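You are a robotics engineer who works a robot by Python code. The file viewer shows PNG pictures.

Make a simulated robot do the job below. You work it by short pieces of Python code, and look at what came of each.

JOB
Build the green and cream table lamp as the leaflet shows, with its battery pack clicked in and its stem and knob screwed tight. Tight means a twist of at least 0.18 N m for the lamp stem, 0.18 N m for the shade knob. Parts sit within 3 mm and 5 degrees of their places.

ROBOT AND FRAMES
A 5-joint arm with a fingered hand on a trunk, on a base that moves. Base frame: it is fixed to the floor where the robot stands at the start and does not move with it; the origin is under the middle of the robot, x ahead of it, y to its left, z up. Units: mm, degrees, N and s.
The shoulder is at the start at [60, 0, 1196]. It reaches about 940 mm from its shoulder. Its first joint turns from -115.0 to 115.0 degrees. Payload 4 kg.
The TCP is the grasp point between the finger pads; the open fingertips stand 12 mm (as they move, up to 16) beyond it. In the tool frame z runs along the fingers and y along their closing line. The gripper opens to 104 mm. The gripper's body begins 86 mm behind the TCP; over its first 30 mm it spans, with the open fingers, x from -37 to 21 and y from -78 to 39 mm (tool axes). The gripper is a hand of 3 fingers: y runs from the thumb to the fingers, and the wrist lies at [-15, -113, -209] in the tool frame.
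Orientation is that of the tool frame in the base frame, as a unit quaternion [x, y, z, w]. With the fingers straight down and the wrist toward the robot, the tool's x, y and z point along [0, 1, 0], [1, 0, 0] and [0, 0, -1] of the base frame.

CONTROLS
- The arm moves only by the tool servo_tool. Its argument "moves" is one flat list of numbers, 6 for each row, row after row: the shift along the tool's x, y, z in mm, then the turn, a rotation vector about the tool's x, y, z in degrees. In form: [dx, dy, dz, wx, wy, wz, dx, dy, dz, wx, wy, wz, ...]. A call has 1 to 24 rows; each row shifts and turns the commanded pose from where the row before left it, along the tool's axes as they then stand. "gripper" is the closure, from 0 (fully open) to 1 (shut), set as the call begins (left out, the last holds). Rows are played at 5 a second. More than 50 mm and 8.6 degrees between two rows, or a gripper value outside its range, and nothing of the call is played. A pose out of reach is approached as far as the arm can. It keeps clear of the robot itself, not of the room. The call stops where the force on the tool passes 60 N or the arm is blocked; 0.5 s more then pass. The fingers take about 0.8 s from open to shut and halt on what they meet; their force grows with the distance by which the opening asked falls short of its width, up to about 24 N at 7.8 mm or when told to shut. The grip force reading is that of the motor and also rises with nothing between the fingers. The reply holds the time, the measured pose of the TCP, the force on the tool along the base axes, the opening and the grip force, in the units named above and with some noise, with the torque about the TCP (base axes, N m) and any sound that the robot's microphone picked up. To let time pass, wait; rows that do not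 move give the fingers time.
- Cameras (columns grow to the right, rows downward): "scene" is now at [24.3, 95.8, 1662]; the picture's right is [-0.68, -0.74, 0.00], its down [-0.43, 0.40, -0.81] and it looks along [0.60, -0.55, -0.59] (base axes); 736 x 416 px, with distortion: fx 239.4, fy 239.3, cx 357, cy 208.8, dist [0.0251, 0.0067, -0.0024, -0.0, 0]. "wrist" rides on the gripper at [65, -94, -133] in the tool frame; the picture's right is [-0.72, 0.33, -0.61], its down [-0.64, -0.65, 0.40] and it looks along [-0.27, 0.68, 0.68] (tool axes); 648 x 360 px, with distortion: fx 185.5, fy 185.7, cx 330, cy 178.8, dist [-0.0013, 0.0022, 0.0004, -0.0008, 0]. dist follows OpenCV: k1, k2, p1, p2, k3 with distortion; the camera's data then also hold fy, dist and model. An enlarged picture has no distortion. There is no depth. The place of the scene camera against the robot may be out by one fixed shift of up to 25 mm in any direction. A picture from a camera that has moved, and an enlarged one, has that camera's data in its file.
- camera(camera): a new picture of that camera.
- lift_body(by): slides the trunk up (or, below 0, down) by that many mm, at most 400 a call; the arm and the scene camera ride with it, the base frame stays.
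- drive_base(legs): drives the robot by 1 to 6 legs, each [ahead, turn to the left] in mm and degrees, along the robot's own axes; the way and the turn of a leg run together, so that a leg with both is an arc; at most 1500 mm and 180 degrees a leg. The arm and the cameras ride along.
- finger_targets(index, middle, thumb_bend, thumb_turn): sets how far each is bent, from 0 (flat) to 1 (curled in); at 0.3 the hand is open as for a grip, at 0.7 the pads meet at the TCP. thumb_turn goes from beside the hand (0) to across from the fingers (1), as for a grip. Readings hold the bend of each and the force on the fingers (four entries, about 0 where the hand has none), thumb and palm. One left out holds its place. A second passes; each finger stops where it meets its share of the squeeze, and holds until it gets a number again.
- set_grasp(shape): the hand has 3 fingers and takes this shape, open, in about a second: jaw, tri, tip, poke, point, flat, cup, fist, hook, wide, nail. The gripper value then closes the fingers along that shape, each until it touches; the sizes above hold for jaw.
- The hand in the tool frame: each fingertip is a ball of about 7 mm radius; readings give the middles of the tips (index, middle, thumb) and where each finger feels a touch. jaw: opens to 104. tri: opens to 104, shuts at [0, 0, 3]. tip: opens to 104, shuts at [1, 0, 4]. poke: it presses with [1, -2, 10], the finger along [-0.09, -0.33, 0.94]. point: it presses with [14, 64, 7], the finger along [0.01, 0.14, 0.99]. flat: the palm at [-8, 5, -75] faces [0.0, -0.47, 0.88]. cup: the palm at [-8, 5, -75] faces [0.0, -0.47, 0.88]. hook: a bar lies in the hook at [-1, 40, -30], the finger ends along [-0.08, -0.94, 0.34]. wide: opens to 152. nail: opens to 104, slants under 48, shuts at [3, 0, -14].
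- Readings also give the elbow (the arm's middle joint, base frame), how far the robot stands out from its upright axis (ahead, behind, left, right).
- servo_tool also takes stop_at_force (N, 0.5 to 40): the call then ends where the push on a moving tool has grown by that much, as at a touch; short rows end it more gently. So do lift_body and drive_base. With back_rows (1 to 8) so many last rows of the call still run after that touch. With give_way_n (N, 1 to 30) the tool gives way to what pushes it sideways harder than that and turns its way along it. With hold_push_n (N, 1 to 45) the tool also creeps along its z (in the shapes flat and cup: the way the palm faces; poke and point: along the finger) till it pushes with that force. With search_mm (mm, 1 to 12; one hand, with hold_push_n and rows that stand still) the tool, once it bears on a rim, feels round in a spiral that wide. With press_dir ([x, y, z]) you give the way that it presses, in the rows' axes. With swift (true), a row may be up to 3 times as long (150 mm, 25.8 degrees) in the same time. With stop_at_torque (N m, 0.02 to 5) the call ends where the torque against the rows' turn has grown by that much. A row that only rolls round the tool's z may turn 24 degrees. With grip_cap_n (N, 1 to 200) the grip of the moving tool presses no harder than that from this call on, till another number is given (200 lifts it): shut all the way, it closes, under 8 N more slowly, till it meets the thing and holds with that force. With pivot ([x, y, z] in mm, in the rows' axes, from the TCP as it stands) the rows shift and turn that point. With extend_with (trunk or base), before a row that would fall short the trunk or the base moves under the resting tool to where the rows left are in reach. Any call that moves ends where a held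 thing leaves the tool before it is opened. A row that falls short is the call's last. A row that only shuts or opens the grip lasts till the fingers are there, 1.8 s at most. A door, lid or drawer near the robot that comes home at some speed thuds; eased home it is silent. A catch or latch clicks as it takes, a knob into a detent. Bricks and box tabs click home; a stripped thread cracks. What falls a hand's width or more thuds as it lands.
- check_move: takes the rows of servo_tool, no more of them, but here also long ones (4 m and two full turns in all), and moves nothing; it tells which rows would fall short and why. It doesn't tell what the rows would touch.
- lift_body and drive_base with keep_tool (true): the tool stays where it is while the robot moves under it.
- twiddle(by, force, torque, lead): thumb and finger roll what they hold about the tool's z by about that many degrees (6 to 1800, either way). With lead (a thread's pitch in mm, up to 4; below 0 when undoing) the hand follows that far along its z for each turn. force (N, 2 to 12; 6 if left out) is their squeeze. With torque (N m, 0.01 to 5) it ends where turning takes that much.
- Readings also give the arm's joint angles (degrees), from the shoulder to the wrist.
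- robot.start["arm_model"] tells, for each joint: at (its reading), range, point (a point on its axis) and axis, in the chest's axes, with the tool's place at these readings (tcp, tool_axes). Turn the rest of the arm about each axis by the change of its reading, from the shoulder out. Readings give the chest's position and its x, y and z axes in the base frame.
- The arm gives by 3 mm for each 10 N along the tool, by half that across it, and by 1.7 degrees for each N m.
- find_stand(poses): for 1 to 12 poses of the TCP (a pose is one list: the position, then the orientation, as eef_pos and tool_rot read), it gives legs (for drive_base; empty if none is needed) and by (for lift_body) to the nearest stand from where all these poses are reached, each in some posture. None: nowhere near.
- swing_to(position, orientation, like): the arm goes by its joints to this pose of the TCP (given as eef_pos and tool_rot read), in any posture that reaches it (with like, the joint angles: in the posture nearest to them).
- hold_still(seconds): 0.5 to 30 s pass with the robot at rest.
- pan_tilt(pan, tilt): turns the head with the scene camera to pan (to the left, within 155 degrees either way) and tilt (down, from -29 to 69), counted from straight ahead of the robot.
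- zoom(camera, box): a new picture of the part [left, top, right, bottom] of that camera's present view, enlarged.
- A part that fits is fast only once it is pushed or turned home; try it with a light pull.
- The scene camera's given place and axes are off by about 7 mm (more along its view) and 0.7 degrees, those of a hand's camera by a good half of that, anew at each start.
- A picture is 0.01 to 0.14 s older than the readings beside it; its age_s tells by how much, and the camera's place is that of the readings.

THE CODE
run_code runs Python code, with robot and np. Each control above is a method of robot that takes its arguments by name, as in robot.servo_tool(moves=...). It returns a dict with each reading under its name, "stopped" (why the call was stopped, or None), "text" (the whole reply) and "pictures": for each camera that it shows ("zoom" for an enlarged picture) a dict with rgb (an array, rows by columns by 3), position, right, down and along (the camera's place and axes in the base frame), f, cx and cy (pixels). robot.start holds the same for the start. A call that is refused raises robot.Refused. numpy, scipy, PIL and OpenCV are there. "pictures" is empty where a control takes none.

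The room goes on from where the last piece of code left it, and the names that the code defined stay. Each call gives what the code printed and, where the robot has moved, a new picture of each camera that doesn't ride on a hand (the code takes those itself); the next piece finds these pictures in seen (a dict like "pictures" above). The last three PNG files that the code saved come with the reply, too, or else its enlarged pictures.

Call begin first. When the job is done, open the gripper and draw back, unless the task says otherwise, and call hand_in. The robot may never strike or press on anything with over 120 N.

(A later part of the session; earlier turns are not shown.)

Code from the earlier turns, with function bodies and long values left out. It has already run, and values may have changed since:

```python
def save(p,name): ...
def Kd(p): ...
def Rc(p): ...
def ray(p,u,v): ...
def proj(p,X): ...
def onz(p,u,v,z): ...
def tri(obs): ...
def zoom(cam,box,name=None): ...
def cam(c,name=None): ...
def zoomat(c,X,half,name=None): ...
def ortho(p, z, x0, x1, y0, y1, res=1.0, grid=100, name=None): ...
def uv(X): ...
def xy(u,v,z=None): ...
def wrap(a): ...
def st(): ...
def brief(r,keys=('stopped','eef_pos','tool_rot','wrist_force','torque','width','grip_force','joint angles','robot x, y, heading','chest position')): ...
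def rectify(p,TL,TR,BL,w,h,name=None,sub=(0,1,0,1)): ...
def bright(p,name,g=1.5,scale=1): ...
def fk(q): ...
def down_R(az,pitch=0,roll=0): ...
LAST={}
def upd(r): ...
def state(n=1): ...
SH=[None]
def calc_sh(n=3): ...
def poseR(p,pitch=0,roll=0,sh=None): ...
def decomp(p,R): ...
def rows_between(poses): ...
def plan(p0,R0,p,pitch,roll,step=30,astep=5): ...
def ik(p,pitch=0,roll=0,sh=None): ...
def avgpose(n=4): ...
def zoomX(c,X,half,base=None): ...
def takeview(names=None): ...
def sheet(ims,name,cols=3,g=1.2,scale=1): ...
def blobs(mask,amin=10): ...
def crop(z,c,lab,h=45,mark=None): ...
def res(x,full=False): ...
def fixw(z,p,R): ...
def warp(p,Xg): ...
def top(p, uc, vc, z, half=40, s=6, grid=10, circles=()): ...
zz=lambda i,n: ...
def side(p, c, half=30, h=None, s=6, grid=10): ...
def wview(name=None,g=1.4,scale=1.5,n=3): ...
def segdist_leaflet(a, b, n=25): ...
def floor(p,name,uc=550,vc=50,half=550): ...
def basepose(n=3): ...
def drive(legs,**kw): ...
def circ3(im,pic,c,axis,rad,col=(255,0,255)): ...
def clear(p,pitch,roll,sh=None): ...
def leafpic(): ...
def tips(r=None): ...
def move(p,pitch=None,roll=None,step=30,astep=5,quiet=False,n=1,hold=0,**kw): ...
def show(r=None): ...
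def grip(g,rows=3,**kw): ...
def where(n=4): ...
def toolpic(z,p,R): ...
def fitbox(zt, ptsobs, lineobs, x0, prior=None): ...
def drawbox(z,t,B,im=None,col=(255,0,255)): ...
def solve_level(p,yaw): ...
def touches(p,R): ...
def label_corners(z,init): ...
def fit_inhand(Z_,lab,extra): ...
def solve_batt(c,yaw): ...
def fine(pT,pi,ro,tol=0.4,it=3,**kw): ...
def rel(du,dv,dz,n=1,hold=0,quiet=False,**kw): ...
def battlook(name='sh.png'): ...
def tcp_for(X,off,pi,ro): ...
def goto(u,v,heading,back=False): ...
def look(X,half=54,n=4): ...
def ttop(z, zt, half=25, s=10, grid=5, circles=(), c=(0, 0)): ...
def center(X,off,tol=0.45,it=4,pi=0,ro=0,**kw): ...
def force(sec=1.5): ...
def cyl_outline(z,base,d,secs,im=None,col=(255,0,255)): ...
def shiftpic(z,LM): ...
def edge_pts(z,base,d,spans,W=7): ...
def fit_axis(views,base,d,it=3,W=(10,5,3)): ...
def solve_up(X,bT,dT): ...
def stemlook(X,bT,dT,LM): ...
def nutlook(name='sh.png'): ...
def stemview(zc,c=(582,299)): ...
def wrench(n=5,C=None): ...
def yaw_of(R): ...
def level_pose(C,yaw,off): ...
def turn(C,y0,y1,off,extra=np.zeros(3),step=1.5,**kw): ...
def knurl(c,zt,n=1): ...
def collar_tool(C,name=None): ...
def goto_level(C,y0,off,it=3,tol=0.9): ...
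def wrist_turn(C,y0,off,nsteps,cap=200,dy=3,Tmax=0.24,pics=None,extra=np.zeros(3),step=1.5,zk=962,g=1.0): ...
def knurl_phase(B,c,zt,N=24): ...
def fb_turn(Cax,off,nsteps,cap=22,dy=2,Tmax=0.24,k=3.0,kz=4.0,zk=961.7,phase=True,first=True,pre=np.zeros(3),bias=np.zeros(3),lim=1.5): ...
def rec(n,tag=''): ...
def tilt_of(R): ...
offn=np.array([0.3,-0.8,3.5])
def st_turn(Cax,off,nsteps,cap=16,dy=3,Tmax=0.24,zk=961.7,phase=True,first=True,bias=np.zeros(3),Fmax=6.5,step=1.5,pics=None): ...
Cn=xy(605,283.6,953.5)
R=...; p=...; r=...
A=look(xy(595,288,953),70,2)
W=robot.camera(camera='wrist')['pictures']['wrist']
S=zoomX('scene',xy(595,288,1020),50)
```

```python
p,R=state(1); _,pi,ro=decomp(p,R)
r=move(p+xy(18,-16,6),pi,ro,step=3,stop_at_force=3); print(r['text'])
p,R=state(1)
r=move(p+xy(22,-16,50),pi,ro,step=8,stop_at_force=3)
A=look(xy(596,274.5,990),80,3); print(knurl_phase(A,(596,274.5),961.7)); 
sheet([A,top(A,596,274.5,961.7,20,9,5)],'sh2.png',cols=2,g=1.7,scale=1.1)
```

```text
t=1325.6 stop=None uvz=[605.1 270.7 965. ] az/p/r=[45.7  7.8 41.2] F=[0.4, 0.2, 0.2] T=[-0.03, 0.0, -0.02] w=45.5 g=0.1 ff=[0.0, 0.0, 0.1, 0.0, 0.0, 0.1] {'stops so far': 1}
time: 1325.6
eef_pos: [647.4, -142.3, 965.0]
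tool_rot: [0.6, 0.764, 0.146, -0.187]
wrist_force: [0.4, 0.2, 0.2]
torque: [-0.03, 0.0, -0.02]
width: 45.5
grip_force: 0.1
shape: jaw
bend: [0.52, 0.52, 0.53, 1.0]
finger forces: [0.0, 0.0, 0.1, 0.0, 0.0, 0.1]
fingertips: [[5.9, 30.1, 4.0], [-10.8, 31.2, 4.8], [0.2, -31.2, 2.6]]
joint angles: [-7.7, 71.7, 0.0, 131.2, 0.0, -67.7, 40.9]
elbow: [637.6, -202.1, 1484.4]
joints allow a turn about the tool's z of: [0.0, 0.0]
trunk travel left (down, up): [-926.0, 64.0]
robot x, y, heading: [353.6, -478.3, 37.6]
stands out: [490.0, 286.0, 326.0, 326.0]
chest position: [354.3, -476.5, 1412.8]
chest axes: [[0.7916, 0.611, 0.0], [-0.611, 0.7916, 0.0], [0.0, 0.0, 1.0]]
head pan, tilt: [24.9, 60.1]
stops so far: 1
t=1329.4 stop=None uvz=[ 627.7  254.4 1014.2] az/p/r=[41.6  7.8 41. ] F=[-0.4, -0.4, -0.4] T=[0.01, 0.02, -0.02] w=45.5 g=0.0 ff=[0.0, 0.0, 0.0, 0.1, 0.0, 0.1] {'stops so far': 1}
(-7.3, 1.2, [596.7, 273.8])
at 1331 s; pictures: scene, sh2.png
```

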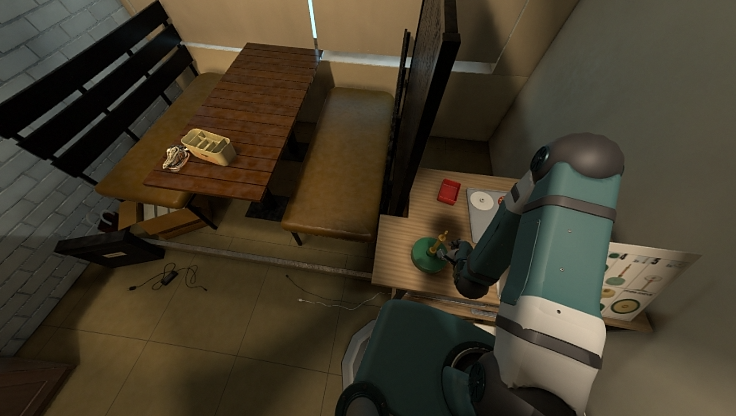

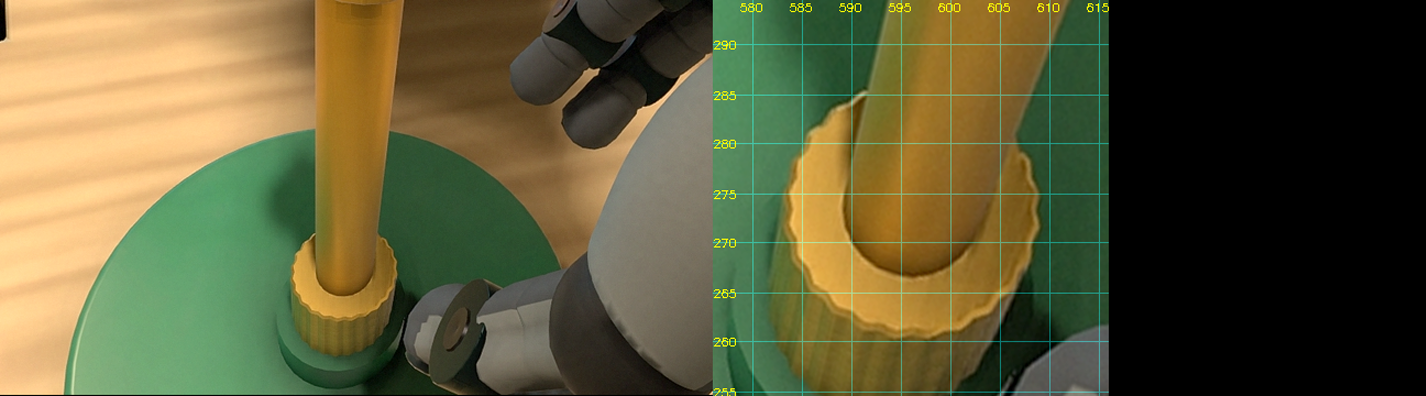

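```python
r=upd(robot.lift_body(by=55)); show(r); print(basepose(),uv(SH[0]))
drive([[-30,0]])
p,R=state(1); _,pi,ro=decomp(p,R)
def okpath(p0,pi0,ro0,p1,pi1,ro1,n=8):
    out=[]
    for s in np.linspace(0,1,n):
        s_=ik(p0+(p1-p0)*s,pi0+(pi1-pi0)*s,ro0+(ro1-ro0)*s); out.append(None if s_ is None else s_['q'])
    out=np.array(out); return out.min(0).round(0),out.max(0).round(0)
p1=xy(640,245,1160); print(okpath(p,pi,ro,p1,0,0))
move(p1,0,0,step=12,astep=4,stop_at_force=4)
for k in range(4):
    r=rel(-6,1.8,0,n=3,quiet=True); print(uv(np.array(r['eef_pos'])))
C=xy(596.5,273.5,1073.2); offc=np.array([0.3,-0.8,3.5])
for yaw in [110,105,100,95,90,85,80,75,70,65,60]:
    pT,RT=level_pose(C,yaw,offc); _,pi,ro=decomp(pT,RT); print(yaw,round(pi,1),round(ro,1),tilt_of(RT),ik(pT,pi,ro)['q'].round(0),ik(pT+[0,0,70],pi,ro)['q'].round(0))
```

```text
t=1332.2 stop=None uvz=[ 628.4  254.  1070.2] az/p/r=[41.4  7.8 40.9] F=[0.5, -0.1, -0.1] T=[0.0, -0.01, -0.01] w=45.5 g=0.0 ff=[0.0, 0.1, 0.0, 0.0, 0.0, 0.2] {'stops so far': 1}
(array([ 569.3, -172.2, 1466.6]), np.float64(74.16291575994555)) [ 585.6 -114.4 1466.6]
drive None 1.4s [ 560.4 -201.8 1467.6] 74.2 sh [ 576.7 -144.1 1467.6] {'stops so far': 1}
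(array([ 36., 140., -67.]), array([ 63., 143., -35.]))
t=1341.9 stop=None uvz=[ 641.2  244.6 1160.9] az/p/r=[41.9  0.1 -0.4] F=[0.9, -0.3, 0.2] T=[0.0, -0.01, 0.01] w=45.5 g=0.1 ff=[0.0, 0.1, 0.0, 0.0, 0.1, 0.0] {'stops so far': 1}
[ 636.6  246.5 1159.9]
[ 628.7  248.5 1161.8]
[ 624.   250.7 1160.1]
[ 615.5  250.8 1160.6]
110 3.5 -28.1 -17.8 [ 54. 132. -47.] [ 40. 138. -39.]
105 2.2 -22.4 -13.9 [ 53. 132. -44.] [ 39. 138. -36.]
100 1.2 -16.7 -10.2 [ 53. 131. -43.] [ 39. 137. -35.]
95 0.5 -11.0 -6.7 [ 53. 131. -42.] [ 39. 137. -33.]
90 0.1 -5.4 -3.3 [ 53. 131. -41.] [ 39. 137. -33.]
85 0.0 0.2 0.1 [ 53. 131. -41.] [ 39. 137. -33.]
80 0.1 5.8 3.5 [ 53. 131. -42.] [ 39. 137. -34.]
75 0.6 11.5 7.0 [ 54. 132. -43.] [ 40. 138. -35.]
70 1.3 17.3 10.6 [ 54. 132. -45.] [ 40. 138. -37.]
65 2.3 23.2 14.4 [ 55. 133. -47.] [ 41. 139. -39.]
60 3.8 29.2 18.6 [ 56. 133. -50.] [ 42. 140. -42.]
at 1347 s; pictures: scene
```

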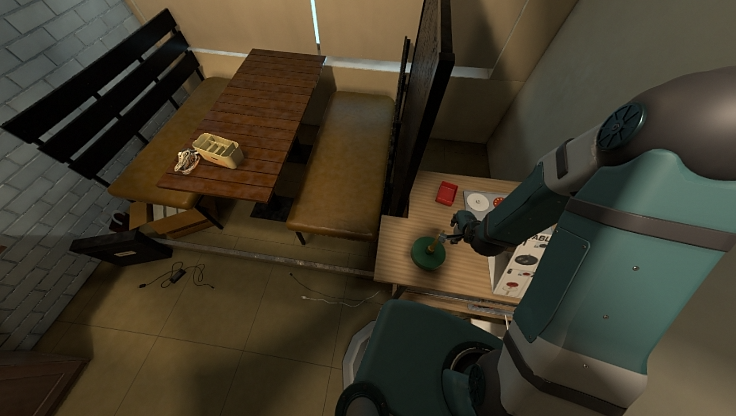

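```python
y0=101
pT,RT=level_pose(C,y0,offc); _,pi,ro=decomp(pT,RT)
move(pT+[0,0,72],pi,ro,step=10,astep=3,stop_at_force=3)
A=look(xy(596.5,273.5,1075),70,3); p,R=A['pR']; B=fixw(zoomX('wrist',xy(596.5,273.5,960),54),p,R); ph=knurl_phase(B,(596.5,273.5),961.7); print(ph)
sheet([top(B,596.5,273.5,961.7,22,9,5),top(A,596.5,273.5,1075.5,22,9,5),top(A,596.5,273.5,1124.5,22,9,5)],'sh.png',cols=3,g=1.8)
```

```text
t=1350.0 stop=None uvz=[ 597.8  276.3 1149.5] az/p/r=[ 50.1   1.3 -17.9] F=[0.7, 0.3, 0.4] T=[0.02, 0.02, 0.02] w=45.5 g=0.1 ff=[0.1, 0.1, 0.0, 0.0, 0.0, 0.1] {'stops so far': 1}
(-7.4, 1.8, [596.7, 271.8])
at 1352 s; pictures: scene, sh.png
```

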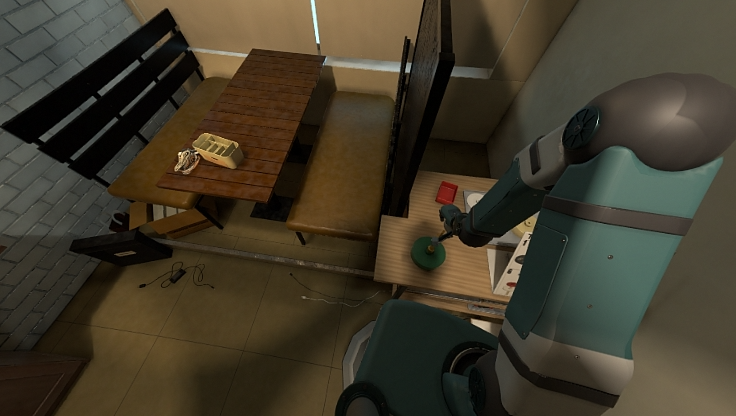

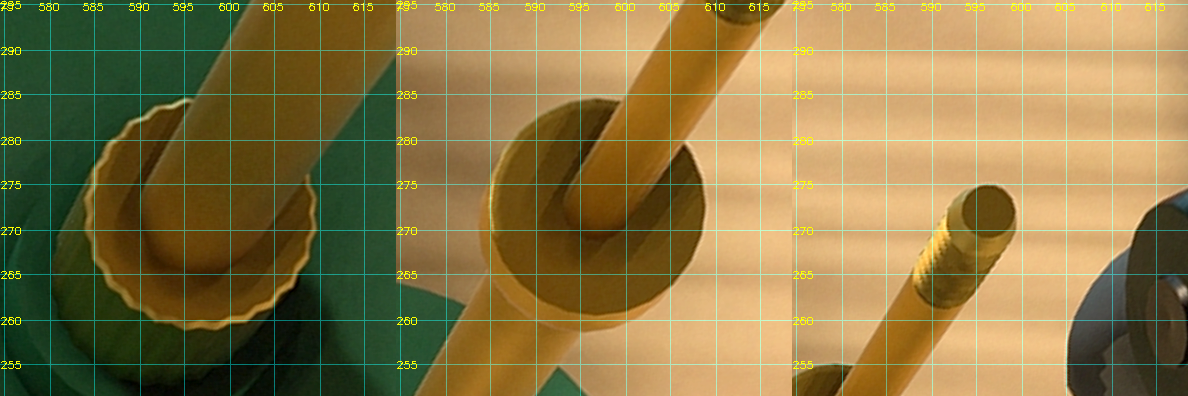

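```python
C=xy(596.8,272.4,1073.0)
pT,RT=level_pose(C,y0,offc); _,pi,ro=decomp(pT,RT)
move(pT+[0,0,6],pi,ro,step=8,stop_at_force=3)
goto_level(C,y0,offc)
r=turn(C,y0,y0-1.5,offc,step=1.5)
A=look(C+[0,0,-30],75,3); p,R=A['pR']; B=fixw(zoomX('wrist',xy(596.5,273.5,960),54),p,R); ph=knurl_phase(B,(596.5,272.5),961.7); print(ph,'in tool',R.T@(xy(*ph[2],1073)-p),uv(p+R@offc))
sheet([top(A,596.8,272.4,1075.5,22,9,5),ttop(A,(R.T@(C+[0,0,2.5]-p))[2],22,9)],'sh.png',cols=3,g=1.8)
r=upd(robot.servo_tool(moves=[0.]*6*8,gripper=1.0,grip_cap_n=6)); show(r)
F,T,p,R=wrench(2,C); print(F,T,[None if t is None else uv(p+R@t) for t in LAST['touch']],tips())
```

```text
t=1355.2 stop=None uvz=[ 595.7  271.1 1081.6] az/p/r=[ 50.5   1.1 -17.6] F=[0.6, 1.3, 0.3] T=[0.01, 0.0, -0.01] w=45.5 g=0.1 ff=[0.0, 0.0, 0.0, 0.0, 0.0, 0.0] {'stops so far': 1}
pinch at [ 596.5  271.8 1071.5] 100.9 None
(-7.3, 1.8, [594.9, 271.5]) in tool [ 2.4 -1.1  1.9] [ 597.2  272.1 1071.8]
t=1367.6 stop=None uvz=[ 596.7  272.8 1075.1] az/p/r=[ 50.1   0.8 -16.1] F=[-0.3, 0.1, -0.7] T=[-0.01, -0.01, -0.01] w=15.7 g=5.3 ff=[4.0, 1.3, 0.0, 0.0, 5.5, 0.0] {'mean force': [-0.23, 0.02, 0.02], 'touch': [[3.7, 11.3, 2.6], [-7.9, 8.4, 3.0], [0.1, -12.3, 3.6]], 'stops so far': 1}
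[-0.1 -0.5 -0.1] [-0.  0.  0.] [array([ 591.4,  283.2, 1071.4]), array([ 603.7,  282.3, 1073.2]), array([ 599. ,  261.3, 1072.2])] [[ 588.7  287.1 1068.4]
 [ 606.1  287.7 1074.4]
 [ 600.5  255.3 1072.1]]
at 1369 s; pictures: scene, sh.png
```

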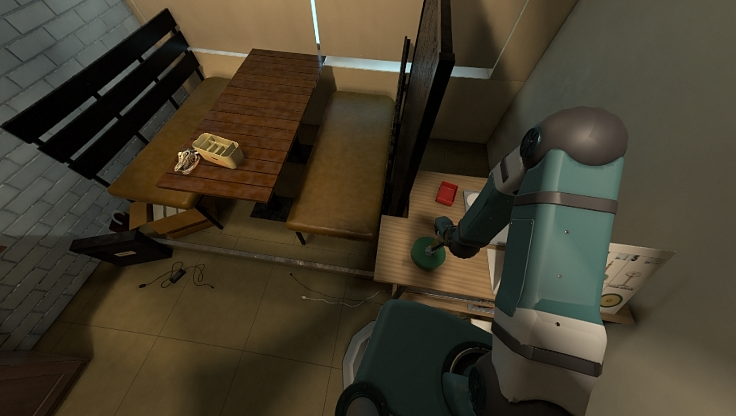

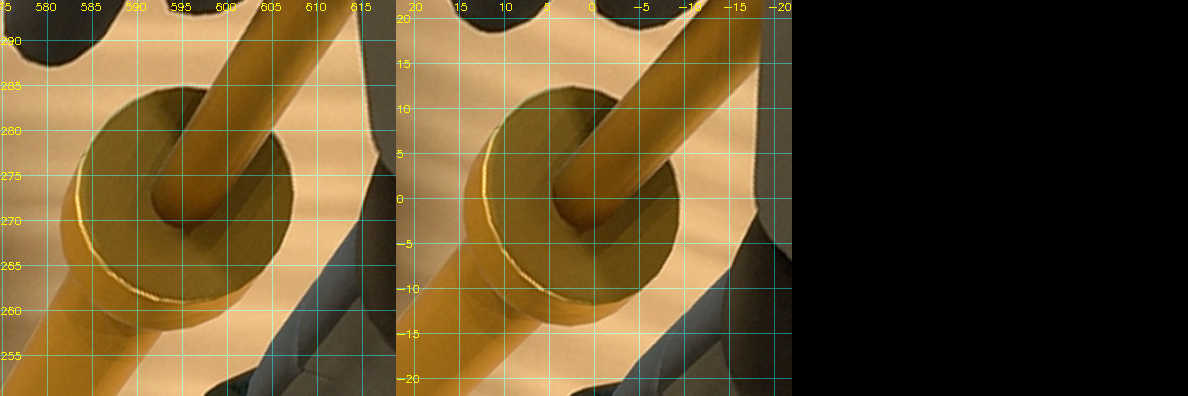

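```python
grip(0.6,3,grip_cap_n=8)
C=xy(595.6,272.4,1073.3); p,R=state(2); y=yaw_of(R)
r=turn(p+R@offc,y,y-1.5,offc,extra=C-(p+R@offc),step=1.5)
p,R=state(2); print(uv(p+R@offc),R.T@(C-p))
pics=[]; log=st_turn(C,offc,10,cap=18,dy=3,pics=pics,Tmax=0.25); sheet(pics,'sh.png',cols=6,g=1.8); print(tips())
```

```text
t=1370.2 stop=None uvz=[ 596.7  272.9 1075.2] az/p/r=[ 50.1   1.  -16.2] F=[0.1, 0.3, -0.2] T=[0.0, -0.02, -0.02] w=41.7 g=0.0 ff=[0.0, 0.0, 0.0, 0.0, 0.1, 0.1] {'mean force': [-0.19, 0.01, -0.06], 'stops so far': 1}
[ 595.4  272.9 1073.9] [ 0.2 -1.3  4.1]
None yaw 97.9 F [-0.9, -0.3, -0.2] Ftool [1.0, -0.2, 0.0] Tz -0.02 -0.024 [ 595.3  272.8 1073.5] [7.7, 3.9] 11.2 touch [[4.0, 10.5, 3.2], [-8.2, 8.9, 2.5], [0.5, -13.0, 3.6]] ((-7.5, 1.8, [594.7, 272.0]), [1.0, -1.5, 3.6]) 
None yaw 94.8 F [-2.2, -0.7, 0.4] Ftool [2.2, -0.5, -0.6] Tz 0.01 -0.000 [ 595.   272.7 1073.5] [10.5, 5.4] 15.7 touch [[4.8, 10.0, 3.5], [-9.4, 9.9, 3.4], [-0.5, -12.8, 3.0]] ((-7.5, 1.9, [594.6, 272.3]), [0.8, -1.2, 3.6]) 
None yaw 91.9 F [-2.3, -0.7, 0.2] Ftool [2.3, -0.6, -0.3] Tz -0.01 0.023 [ 594.9  272.7 1073.6] [10.5, 5.1] 14.8 touch [[4.7, 8.3, 4.1], [-9.3, 8.5, 3.5], [-1.1, -13.4, 3.5]] ((-7.5, 1.8, [594.8, 272.4]), [0.5, -1.1, 3.8]) 
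None yaw 88.9 F [-2.0, -1.0, 0.0] Ftool [2.0, -1.0, -0.1] Tz 0.07 0.091 [ 595.1  272.2 1073.8] [11.7, 5.8] 16.2 touch [[3.3, 10.1, 3.4], [-9.3, 10.0, 3.0], [-1.3, -11.7, 2.2]] ((7.3, 1.9, [595.7, 271.9]), [-0.3, -1.1, 4.0]) 
None yaw 86.0 F [-1.6, -1.5, -0.1] Ftool [1.5, -1.6, 0.0] Tz 0.07 0.102 [ 595.   272.4 1074.1] [12.0, 6.1] 16.3 touch [[4.0, 10.4, 4.0], [-7.7, 10.6, 3.4], [-0.2, -12.3, 2.9]] ((6.9, 1.9, [596.0, 272.0]), [-0.7, -1.2, 4.3]) 
None yaw 83.1 F [-5.8, -0.1, 0.3] Ftool [5.8, -0.8, -0.1] Tz 0.10 0.100 [ 593.6  272.7 1074.1] [10.9, 7.0] 15.3 touch [[3.3, 9.1, 3.3], [-8.7, 10.4, 3.7], [0.9, -12.2, 2.7]] ((6.8, 1.8, [594.9, 272.0]), [-1.1, -1.4, 4.3]) 
None yaw 79.7 F [-5.0, 0.5, 0.1] Ftool [5.0, -0.4, 0.2] Tz -0.05 -0.014 [ 595.   271.5 1073.7] [8.3, 7.0] 15.6 touch [[4.9, 8.4, 2.7], [-9.1, 10.5, 4.3], [0.4, -11.2, 1.9]] ((6.3, 1.8, [597.1, 271.5]), [-1.8, -0.5, 3.8]) 
None yaw 76.8 F [-4.2, 1.5, 0.1] Ftool [4.4, 0.5, 0.3] Tz 0.02 -0.031 [ 594.7  271.5 1073.7] [9.8, 8.8] 16.0 touch [[4.3, 8.3, 2.4], [-9.1, 11.0, 4.0], [-1.2, -10.9, 1.6]] ((6.4, 1.8, [597.1, 271.2]), [-2.1, -0.5, 3.6]) 
None yaw 74.0 F [-4.4, 1.4, 0.1] Ftool [4.6, 0.2, 0.5] Tz -0.01 0.009 [ 594.5  272.4 1073.8] [9.9, 9.1] 15.5 touch [[3.3, 7.7, 3.1], [-9.6, 10.7, 3.7], [-0.5, -10.6, 2.4]] ((6.0, 1.8, [597.6, 272.2]), [-2.7, -0.1, 3.6]) 
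None yaw 71.0 F [-3.7, 1.6, 0.3] Ftool [4.0, 0.4, 0.4] Tz 0.09 0.063 [ 594.2  272.9 1073.7] [9.8, 8.0] 12.7 touch [[4.1, 8.5, 2.1], [-9.4, 10.8, 3.3], [0.7, -11.0, 1.9]] ((5.7, 1.9, [597.7, 272.6]), [-3.1, 0.1, 3.3]) 
None yaw 68.1 F [-4.5, 3.0, 0.3] Ftool [5.3, 1.1, 0.8] Tz 0.10 0.022 [ 593.4  273.8 1072. ] [10.3, 9.2] 13.3 touch [[3.1, 8.6, 2.3], [-9.0, 11.6, 2.4], [0.0, -9.6, 2.2]] ((5.8, 1.8, [598.0, 272.9]), [-4.0, 0.1, 1.3]) 
[[ 592.4  286.9 1074.3]
 [ 608.7  284.9 1069.6]
 [ 586.7  260.7 1074.3]]
at 1400 s; pictures: scene, sh.png
```

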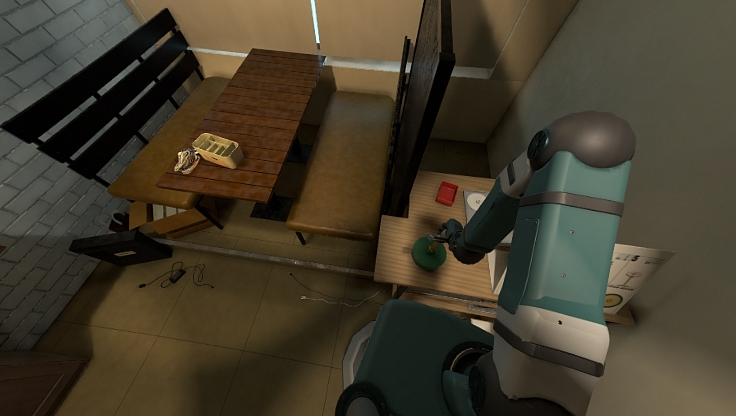

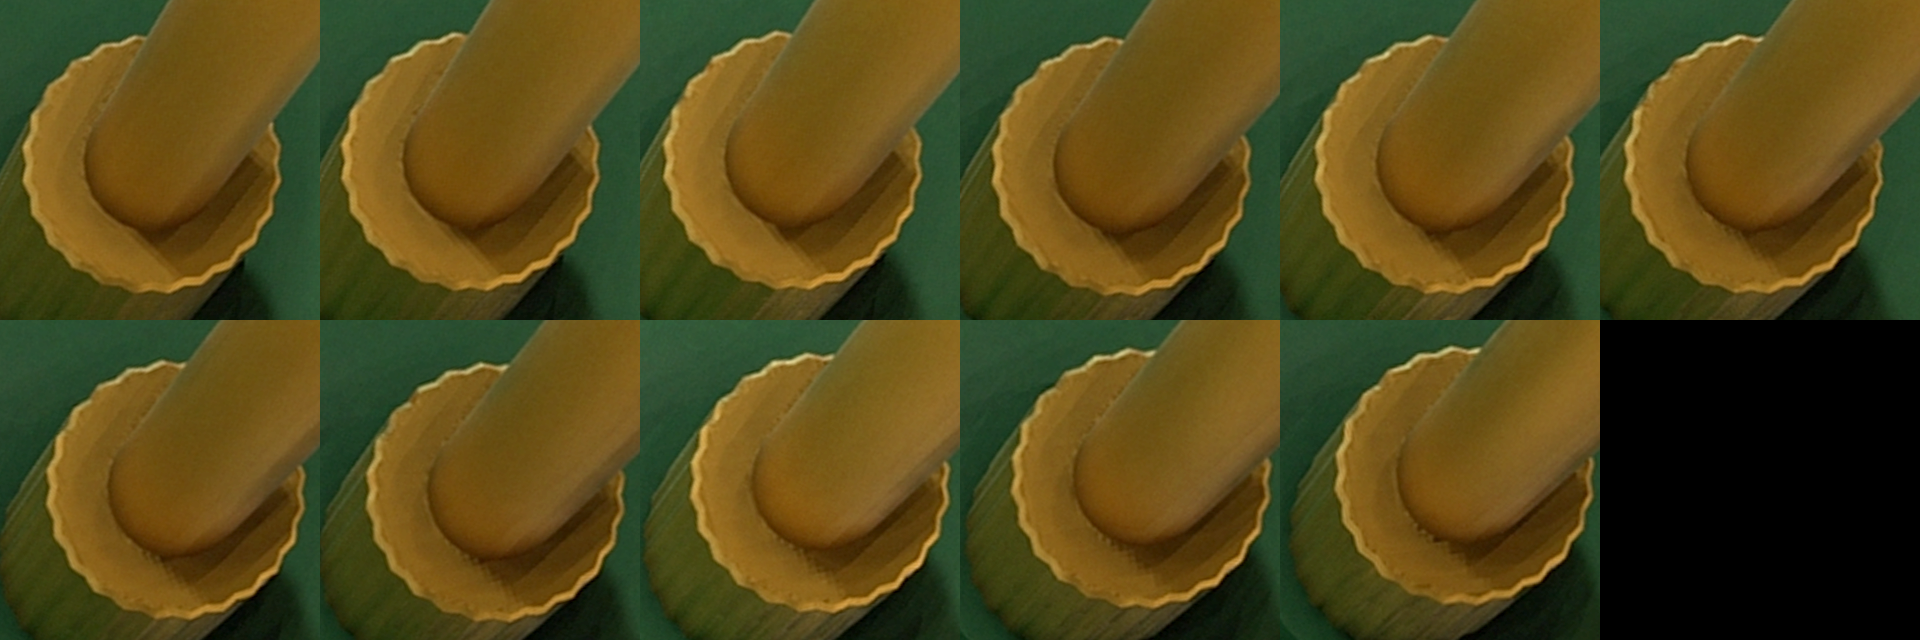

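```python
grip(0.55,4,grip_cap_n=8)
p,R=state(1); _,pi,ro=decomp(p,R)
move(p+xy(2,0,8),pi,ro,step=4,stop_at_force=3,quiet=True)
move(p+xy(2,0,78),pi,ro,step=10,stop_at_force=3)
B=look(xy(596.5,272.5,960),54,3); ph=knurl_phase(B,(596.5,272.5),961.7); print(ph)
grip(0.83,4); print(LAST['bend'],LAST['fingertips'])
for tt in [1.0,0.97,0.94,0.91,0.88,0.85,0.8,1.0]:
    r=upd(robot.finger_targets(thumb_turn=tt)); print(tt,r['bend'],r['fingertips'])
grip(0.55,3); print(LAST['bend'],LAST['fingertips'])
```

```text
t=1402.1 stop=None uvz=[ 595.2  273.8 1076. ] az/p/r=[47.4  1.6 19.9] F=[-1.1, 0.2, -0.4] T=[0.03, 0.01, -0.02] w=45.6 g=0.1 ff=[0.0, 0.0, 0.0, 0.0, 0.0, 0.0] {'mean force': [-0.34, 1.11, -0.5], 'stops so far': 1}
t=1407.8 stop=None uvz=[ 597.8  272.5 1154.3] az/p/r=[47.   1.7 20. ] F=[-0.7, 0.1, 0.5] T=[0.01, -0.01, 0.01] w=45.6 g=0.1 ff=[0.1, 0.0, 0.0, 0.1, 0.0, 0.1] {'stops so far': 1}
(5.6, 1.8, [598.0, 271.7])
t=1410.9 stop=None uvz=[ 597.7  272.4 1154. ] az/p/r=[47.   1.6 20.1] F=[-0.2, 0.4, -0.2] T=[0.02, -0.01, 0.0] w=17.2 g=0.0 ff=[0.1, 0.0, 0.1, 0.1, 0.0, 0.0] {'mean force': [0.0, 0.01, 0.14], 'stops so far': 1}
[0.64, 0.63, 0.64, 1.0] [[6.1, 14.7, 4.4], [-11.3, 15.8, 3.6], [0.0, -15.3, 5.0]]
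1.0 [0.64, 0.63, 0.64, 1.0] [[6.1, 14.7, 4.4], [-11.3, 15.8, 3.6], [0.0, -15.3, 5.0]]
0.97 [0.64, 0.63, 0.63, 0.99] [[6.1, 14.7, 4.4], [-11.3, 15.8, 3.6], [3.8, -16.3, 2.7]]
0.94 [0.64, 0.63, 0.63, 0.97] [[6.1, 14.7, 4.4], [-11.3, 15.8, 3.6], [7.5, -17.7, 2.5]]
0.91 [0.64, 0.63, 0.63, 0.95] [[6.1, 14.7, 4.4], [-11.3, 15.8, 3.6], [10.9, -18.3, 3.1]]
0.88 [0.64, 0.63, 0.63, 0.94] [[6.1, 14.7, 4.4], [-11.3, 15.8, 3.6], [13.5, -17.8, 3.0]]
0.85 [0.64, 0.63, 0.63, 0.93] [[6.1, 14.7, 4.4], [-11.3, 15.8, 3.6], [13.9, -17.9, 2.9]]
0.8 [0.64, 0.63, 0.63, 0.93] [[6.1, 14.7, 4.4], [-11.3, 15.8, 3.6], [13.9, -17.9, 2.9]]
1.0 [0.64, 0.63, 0.63, 1.0] [[6.1, 14.7, 4.4], [-11.3, 15.8, 3.6], [0.8, -16.7, 3.2]]
t=1419.5 stop=None uvz=[ 597.7  272.4 1154. ] az/p/r=[47.   1.6 20.1] F=[-0.6, -0.1, 0.0] T=[-0.01, 0.0, -0.01] w=46.5 g=0.0 ff=[0.0, 0.0, 0.0, 0.0, 0.0, 0.0] {'mean force': [0.09, 0.24, 0.17], 'stops so far': 1}
[0.52, 0.52, 0.52, 1.0] [[6.3, 30.2, 3.5], [-10.7, 31.2, 4.1], [0.1, -31.8, 3.2]]
at 1420 s; pictures: scene, 2197_zoom.png
```

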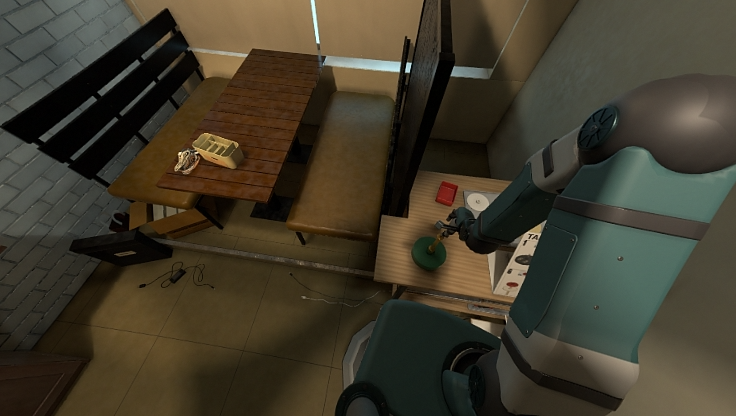

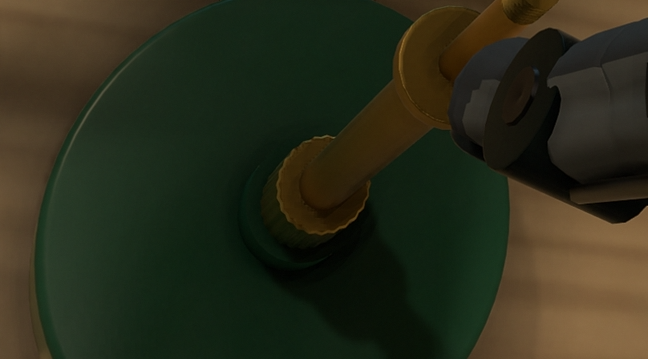

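```python
Cn=xy(598,271.8,953.5); offn=np.array([0.0,-0.8,3.5]); y0=59
pT,RT=level_pose(Cn,y0,offn); _,pi,ro=decomp(pT,RT); print(tilt_of(RT),pi,ro)
xh=np.cross(RT[:,1],[0,0,-1.])
p,R=state(1); _,pi0,ro0=decomp(p,R)
pa=pT-38*xh+[0,0,200]; pb=pT-38*xh+[0,0,60]; print(okpath(p,pi0,ro0,pa,pi,ro),okpath(pa,pi,ro,pT,pi,ro))
r=move(pa,pi,ro,step=10,astep=4,stop_at_force=3); assert not r['stopped']
r=move(pb,pi,ro,step=15,stop_at_force=3); assert not r['stopped']
r=move(pT-8*xh+[0,0,14],pi,ro,step=8,stop_at_force=3); assert not r['stopped']
A=look(Cn,60,3); ph=knurl_phase(A,(598,271.8),961.7); print(ph)
Cn=xy(*ph[2],953.5); pT,RT=level_pose(Cn,y0,offn)
r=move(pT+[0,0,2],pi,ro,step=4,stop_at_force=3)
goto_level(Cn,y0,offn)
A=look(Cn,60,3); p,R=A['pR']; ph=knurl_phase(A,(598,271.8),961.7); print(ph,'in tool',R.T@(xy(*ph[2],953.5)-p),uv(p+R@offn),force(0.5))
sheet([A,top(A,598,271.8,961.7,20,9,5)],'sh2.png',cols=2,g=1.7,scale=1.1)
```

```text
19.3 4.069396667038248 30.147738805453102
(array([ 39., 139., -44.]), array([ 40., 144., -37.])) (array([ 40., 118., -57.]), array([ 78., 144., -44.]))
t=1422.5 stop=None uvz=[ 632.4  252.7 1156. ] az/p/r=[41.   4.  29.9] F=[0.1, 0.0, -0.6] T=[0.02, -0.02, 0.05] w=46.5 g=0.0 ff=[0.0, 0.0, 0.1, 0.0, 0.0, 0.0] {'stops so far': 1}
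t=1429.0 stop=None uvz=[ 630.9  252.5 1017.7] az/p/r=[41.4  4.3 30.2] F=[-0.2, -0.4, 0.5] T=[0.02, 0.02, 0.01] w=46.5 g=0.1 ff=[0.1, 0.0, 0.0, 0.0, 0.0, 0.0] {'stops so far': 1}
t=1432.2 stop=None uvz=[606.8 268.6 970.4] az/p/r=[45.1  4.2 30.1] F=[-0.2, 0.0, 0.5] T=[-0.01, 0.0, -0.02] w=46.5 g=0.1 ff=[0.0, 0.0, 0.0, 0.0, 0.0, 0.0] {'stops so far': 1}
(5.6, 1.9, [597.9, 273.8])
t=1435.4 stop=None uvz=[600.2 274.9 957.3] az/p/r=[46.1  4.1 30.4] F=[-0.3, -0.1, 0.3] T=[-0.01, 0.02, 0.0] w=46.5 g=0.1 ff=[0.0, 0.0, 0.0, 0.1, 0.1, 0.1] {'stops so far': 1}
pinch at [598.4 274.3 953.8] 59.1 None
(5.6, 1.9, [598.7, 273.5]) in tool [-0.7 -1.4  3.6] [598.4 274.3 953.8] [ 0.   0.1 -0.1]
at 1444 s; pictures: scene, sh2.png
```

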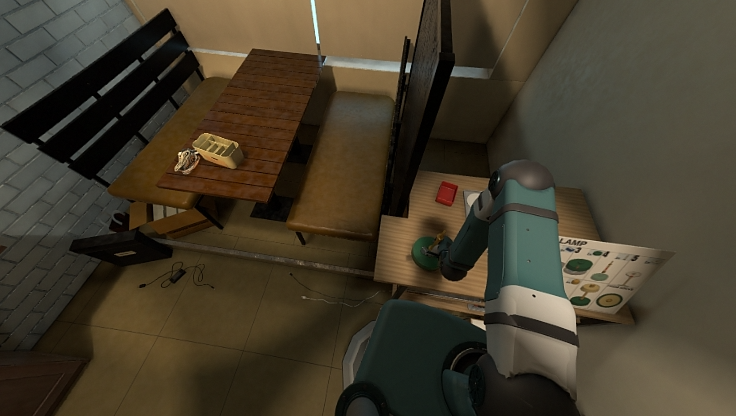

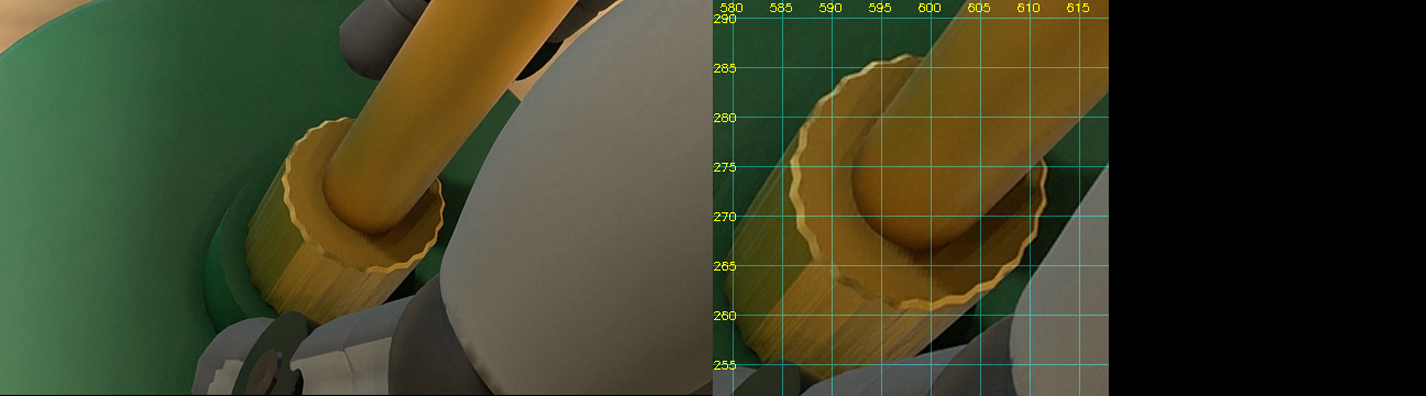

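```python
Cn=xy(598.7,273.5,953.7); p,R=state(2); y=yaw_of(R)
r=turn(p+R@offn,y,y-1.0,offn,extra=Cn-(p+R@offn),step=1.5)
pics=[]; log=st_turn(Cn,offn,5,cap=21,dy=3,pics=pics,Tmax=0.24,bias=-0.15*xh); sheet(pics,'sh.png',cols=6,g=1.8); print(tips(),tilt_of(state(1)[1]))
```

```text
None yaw 58.3 F [-1.9, -0.5, 0.3] Ftool [1.4, -1.4, 0.2] Tz 0.01 0.009 [599.1 273.4 953. ] [10.6, 6.5] 19.7 touch [[4.2, 10.1, 2.4], [-8.8, 10.2, 6.2], [0.5, -13.4, 3.1]] ((5.8, 1.9, [598.6, 273.1]), [0.5, -1.3, 2.9]) 
None yaw 55.2 F [-2.8, 0.6, 0.5] Ftool [2.6, -1.0, 0.6] Tz 0.02 0.109 [597.8 273.2 953.3] [16.6, 8.6] 21.4 touch [[3.3, 11.1, 3.1], [-9.2, 9.8, 4.5], [-0.2, -12.8, 3.0]] ((4.7, 1.9, [598.1, 272.6]), [-0.4, -1.1, 2.9]) 
None yaw 52.3 F [-1.2, 1.6, 0.9] Ftool [2.2, 0.6, 0.0] Tz 0.18 0.167 [597.2 274.2 953.5] [16.9, 10.7] 21.4 touch [[2.9, 11.2, 3.3], [-10.8, 11.1, 5.3], [-1.6, -13.0, 2.9]] ((2.8, 1.8, [597.8, 273.5]), [-0.7, -0.9, 3.0]) 
None yaw 49.3 F [-1.8, 2.5, 0.5] Ftool [2.8, 0.7, 1.0] Tz 0.20 0.185 [597.4 274.2 953.7] [17.3, 11.1] 21.7 touch [[3.7, 10.9, 2.5], [-9.9, 11.2, 5.3], [-1.5, -13.0, 3.0]] ((0.5, 1.7, [598.0, 273.6]), [-0.8, -0.9, 3.1]) 
None yaw 46.2 F [-1.2, 1.9, 1.3] Ftool [2.5, 0.5, 0.0] Tz 0.19 0.178 [597.4 274.4 953.8] [17.6, 12.1] 22.2 touch [[2.5, 11.2, 2.7], [-9.4, 11.3, 5.3], [-0.7, -13.5, 3.1]] ((-1.4, 1.9, [598.1, 273.6]), [-0.9, -0.9, 3.0]) 
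None yaw 43.4 F [-0.9, 2.5, 2.4] Ftool [3.3, 1.0, -0.5] Tz 0.19 0.217 [598.4 273.6 954.5] [15.9, 12.0] 21.4 touch [[4.2, 11.8, 3.3], [-10.4, 11.2, 4.7], [-0.5, -13.5, 2.9]] ((-2.7, 1.9, [599.1, 273.9]), [-0.7, -0.1, 4.0]) 
[[606.4 288.1 957.9]
 [615.9 277.9 947.7]
 [586.5 261.  955. ]] 36.5
at 1462 s; pictures: scene, sh.png
```

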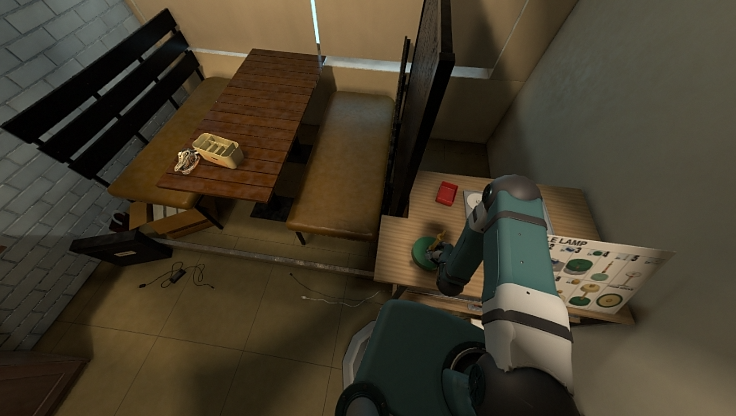

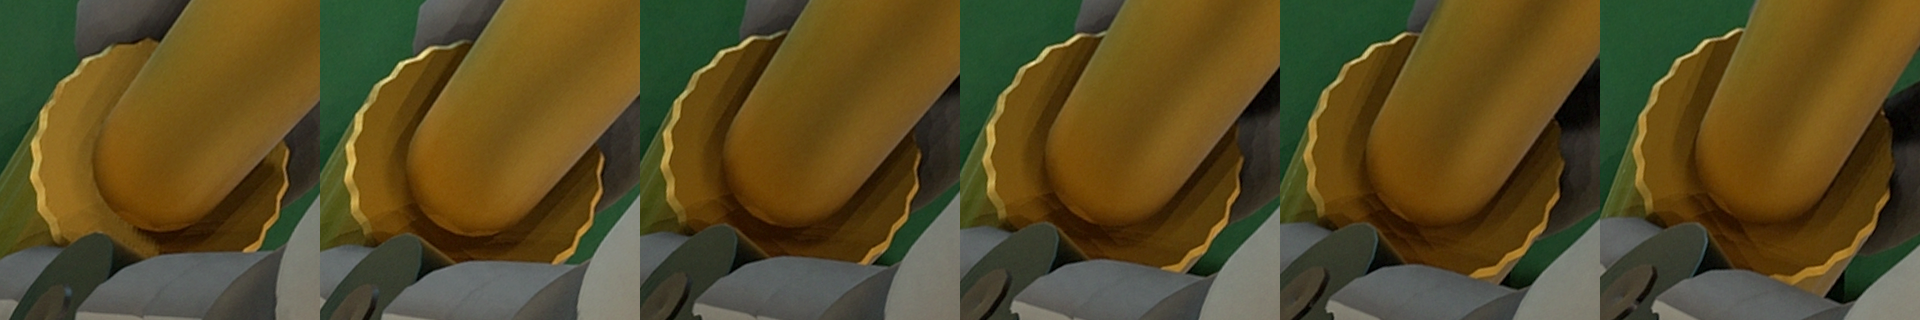

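```python
F,T,p,R=wrench(10,xy(598.5,273.6,953.7)); print(F,T[2].round(3))
pics=[]; log=st_turn(xy(598.5,273.6,953.7),offn,2,cap=21,dy=2,step=1,first=False,pics=pics,Tmax=0.27,bias=-0.1*xh+[0,0,0.3]); print(tips(),tilt_of(state(1)[1]))
F,T,p,R=wrench(10,xy(598.5,273.6,953.7)); print(F,'Tz',round(float(T[2]),3))
import io
print([round(upd(robot.hold_still(seconds=0.5))['torque'][2],2) for _ in range(10)])
```

```text
[0.2 2.1 1.5] 0.204
None yaw 43.4 F [0.2, 2.0, 1.3] Ftool [1.8, 1.6, -0.3] Tz 0.21 0.209 [598.4 273.4 954.3] [16.5, 11.1] 20.2 touch [[4.3, 12.4, 3.0], [-9.5, 10.3, 4.8], [1.1, -13.3, 3.6]] ((-4.2, 1.8, [599.0, 273.8]), [-0.5, -0.1, 3.9]) 
None yaw 41.3 F [-3.3, 1.5, 0.2] Ftool [2.6, -1.5, 2.0] Tz 0.22 0.178 [601.2 273.1 954.3] [14.8, 8.0] 22.1 touch [[4.3, 10.8, 3.6], [-9.0, 10.1, 5.1], [0.9, -14.3, 2.8]] ((-5.1, 1.9, [601.1, 273.5]), [-0.1, -0.6, 4.2]) 
None yaw 39.2 F [-1.7, 1.6, 0.7] Ftool [2.2, -0.3, 1.1] Tz 0.12 0.129 [600.5 272.6 953.7] [14.7, 7.3] 21.4 touch [[3.4, 11.1, 3.5], [-9.9, 9.6, 4.4], [0.0, -14.8, 3.2]] ((-5.1, 1.9, [599.5, 272.5]), [0.4, -1.6, 3.9]) 
[[610.8 285.7 955.7]
 [616.8 276.4 946.2]
 [586.9 261.5 953.7]] 43.1
[-2.6  1.6  0.3] Tz 0.062
[0.05, 0.06, 0.03, 0.04, 0.04, 0.04, 0.01, 0.05, 0.07, 0.07]
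at 1484 s; pictures: scene, 2296_zoom.png, 2302_zoom.png, 2308_zoom.png
```

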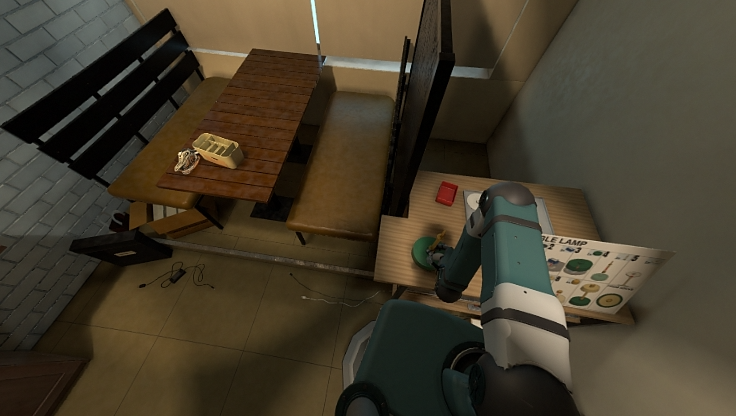

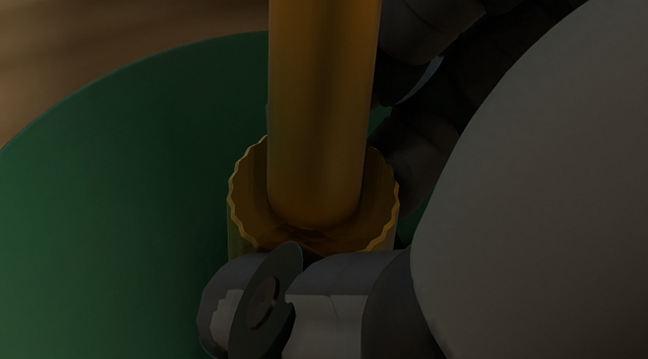

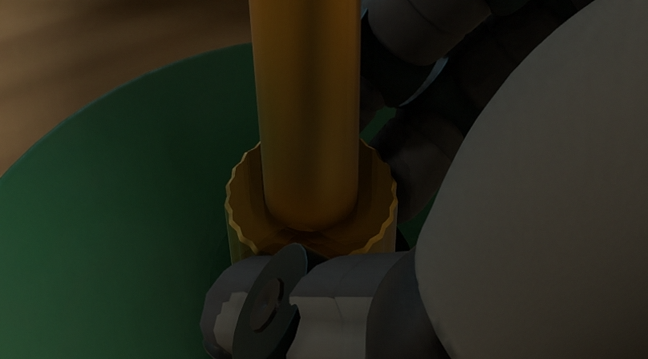

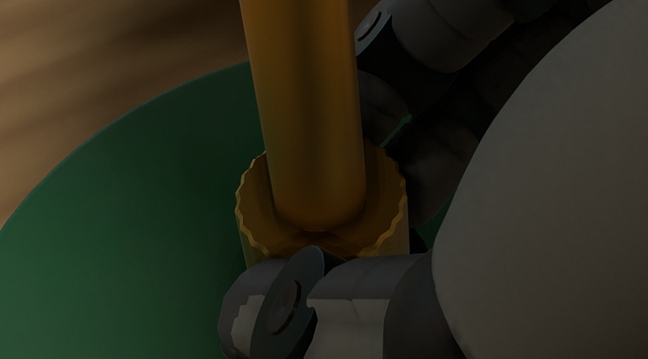

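```python
def nut_stroke(c,n=5,cap=21,y0=59,Tmax=0.27):
    grip(0.55,4,grip_cap_n=8)
    Cn=xy(*c,953.5); p,R=state(1)
    r=turn(p+R@offn,yaw_of(R),y0,offn,step=1.5,extra=Cn-(p+R@offn),stop_at_force=3); show(r)
    A=look(Cn,60,3); ph=knurl_phase(A,c,961.7); Cn=xy(*ph[2],953.5); print(ph)
    goto_level(Cn,y0,offn)
    A=look(Cn,60,3); p,R=A['pR']; ph=knurl_phase(A,c,961.7); Cn=xy(*ph[2],953.5); y=yaw_of(R); print(ph,R.T@(Cn-p))
    r=turn(p+R@offn,y,y-1.0,offn,extra=Cn-(p+R@offn),step=1.5)
    pics=[]; log=st_turn(Cn,offn,n,cap=cap,dy=3,pics=pics,Tmax=Tmax,bias=-0.15*xh); sheet(pics,'sh.png',cols=6,g=1.8)
    F,T,p,R=wrench(8,Cn); print(F,'Tz',round(float(T[2]),3)); return Cn
Cn=nut_stroke((599.5,272.8),n=4)
```

```text
t=1485.8 stop=None uvz=[602.3 273.  957. ] az/p/r=[44.9 17.7 57.3] F=[0.1, 0.2, 0.5] T=[0.01, 0.02, -0.01] w=46.6 g=0.1 ff=[0.1, 0.0, 0.0, 0.1, 0.0, 0.0] {'mean force': [-0.07, 0.15, 0.15], 'stops so far': 1}
t=1489.8 stop=None uvz=[600.6 271.4 956.4] az/p/r=[46.   4.2 30.2] F=[-0.3, 1.0, 0.8] T=[0.03, -0.02, 0.02] w=46.6 g=0.0 ff=[0.1, 0.0, 0.1, 0.0, 0.1, 0.0] {'stops so far': 1}
(-4.5, 1.8, [597.9, 273.3])
pinch at [598.6 272.7 953.1] 59.1 None
(-4.8, 1.9, [598.8, 272.5]) [-0.1 -0.9  3. ]
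None yaw 58.2 F [-3.7, -0.5, 0.3] Ftool [2.9, -2.4, 0.7] Tz -0.04 -0.039 [598.5 272.9 954.1] [12.3, 6.7] 19.7 touch [[4.5, 11.0, 2.9], [-8.4, 11.5, 3.2], [-0.3, -13.1, 2.0]] ((-4.7, 1.8, [598.8, 273.3]), [-0.3, -0.3, 4.0]) 
None yaw 55.3 F [-5.1, 0.2, 1.4] Ftool [4.5, -2.7, 0.4] Tz -0.02 0.034 [598.4 273.3 954.2] [11.4, 7.2] 19.5 touch [[5.0, 10.4, 2.7], [-8.0, 11.9, 3.7], [-0.6, -12.9, 1.2]] ((-4.5, 1.7, [599.0, 273.4]), [-0.6, -0.4, 4.0]) 
None yaw 52.4 F [-5.2, 0.8, 1.1] Ftool [4.6, -2.5, 1.0] Tz 0.08 0.051 [598.  273.4 954.6] [12.3, 6.7] 19.3 touch [[4.7, 11.4, 3.1], [-8.7, 12.4, 5.2], [-1.9, -11.7, 2.2]] ((-4.8, 1.9, [599.1, 273.5]), [-1.2, -0.1, 4.2]) 
None yaw 49.4 F [-3.5, 0.4, 0.9] Ftool [2.9, -1.9, 0.6] Tz 0.09 0.111 [598.  273.2 954.3] [12.8, 8.7] 19.4 touch [[5.0, 10.8, 3.5], [-9.2, 13.1, 5.1], [-1.3, -12.5, 2.2]] ((-4.9, 1.8, [599.3, 273.6]), [-1.0, 0.4, 3.9]) 
None yaw 46.5 F [-2.0, -0.6, 1.4] Ftool [1.6, -1.8, -0.6] Tz 0.14 0.153 [598.  273.5 954.3] [15.0, 9.3] 19.9 touch [[4.0, 11.8, 3.2], [-9.1, 11.9, 4.7], [-1.0, -12.1, 2.5]] ((-5.3, 1.9, [599.5, 273.5]), [-1.4, 0.3, 3.6]) 
[-1.5  0.   1. ] Tz 0.183
at 1516 s; pictures: scene, sh.png
```

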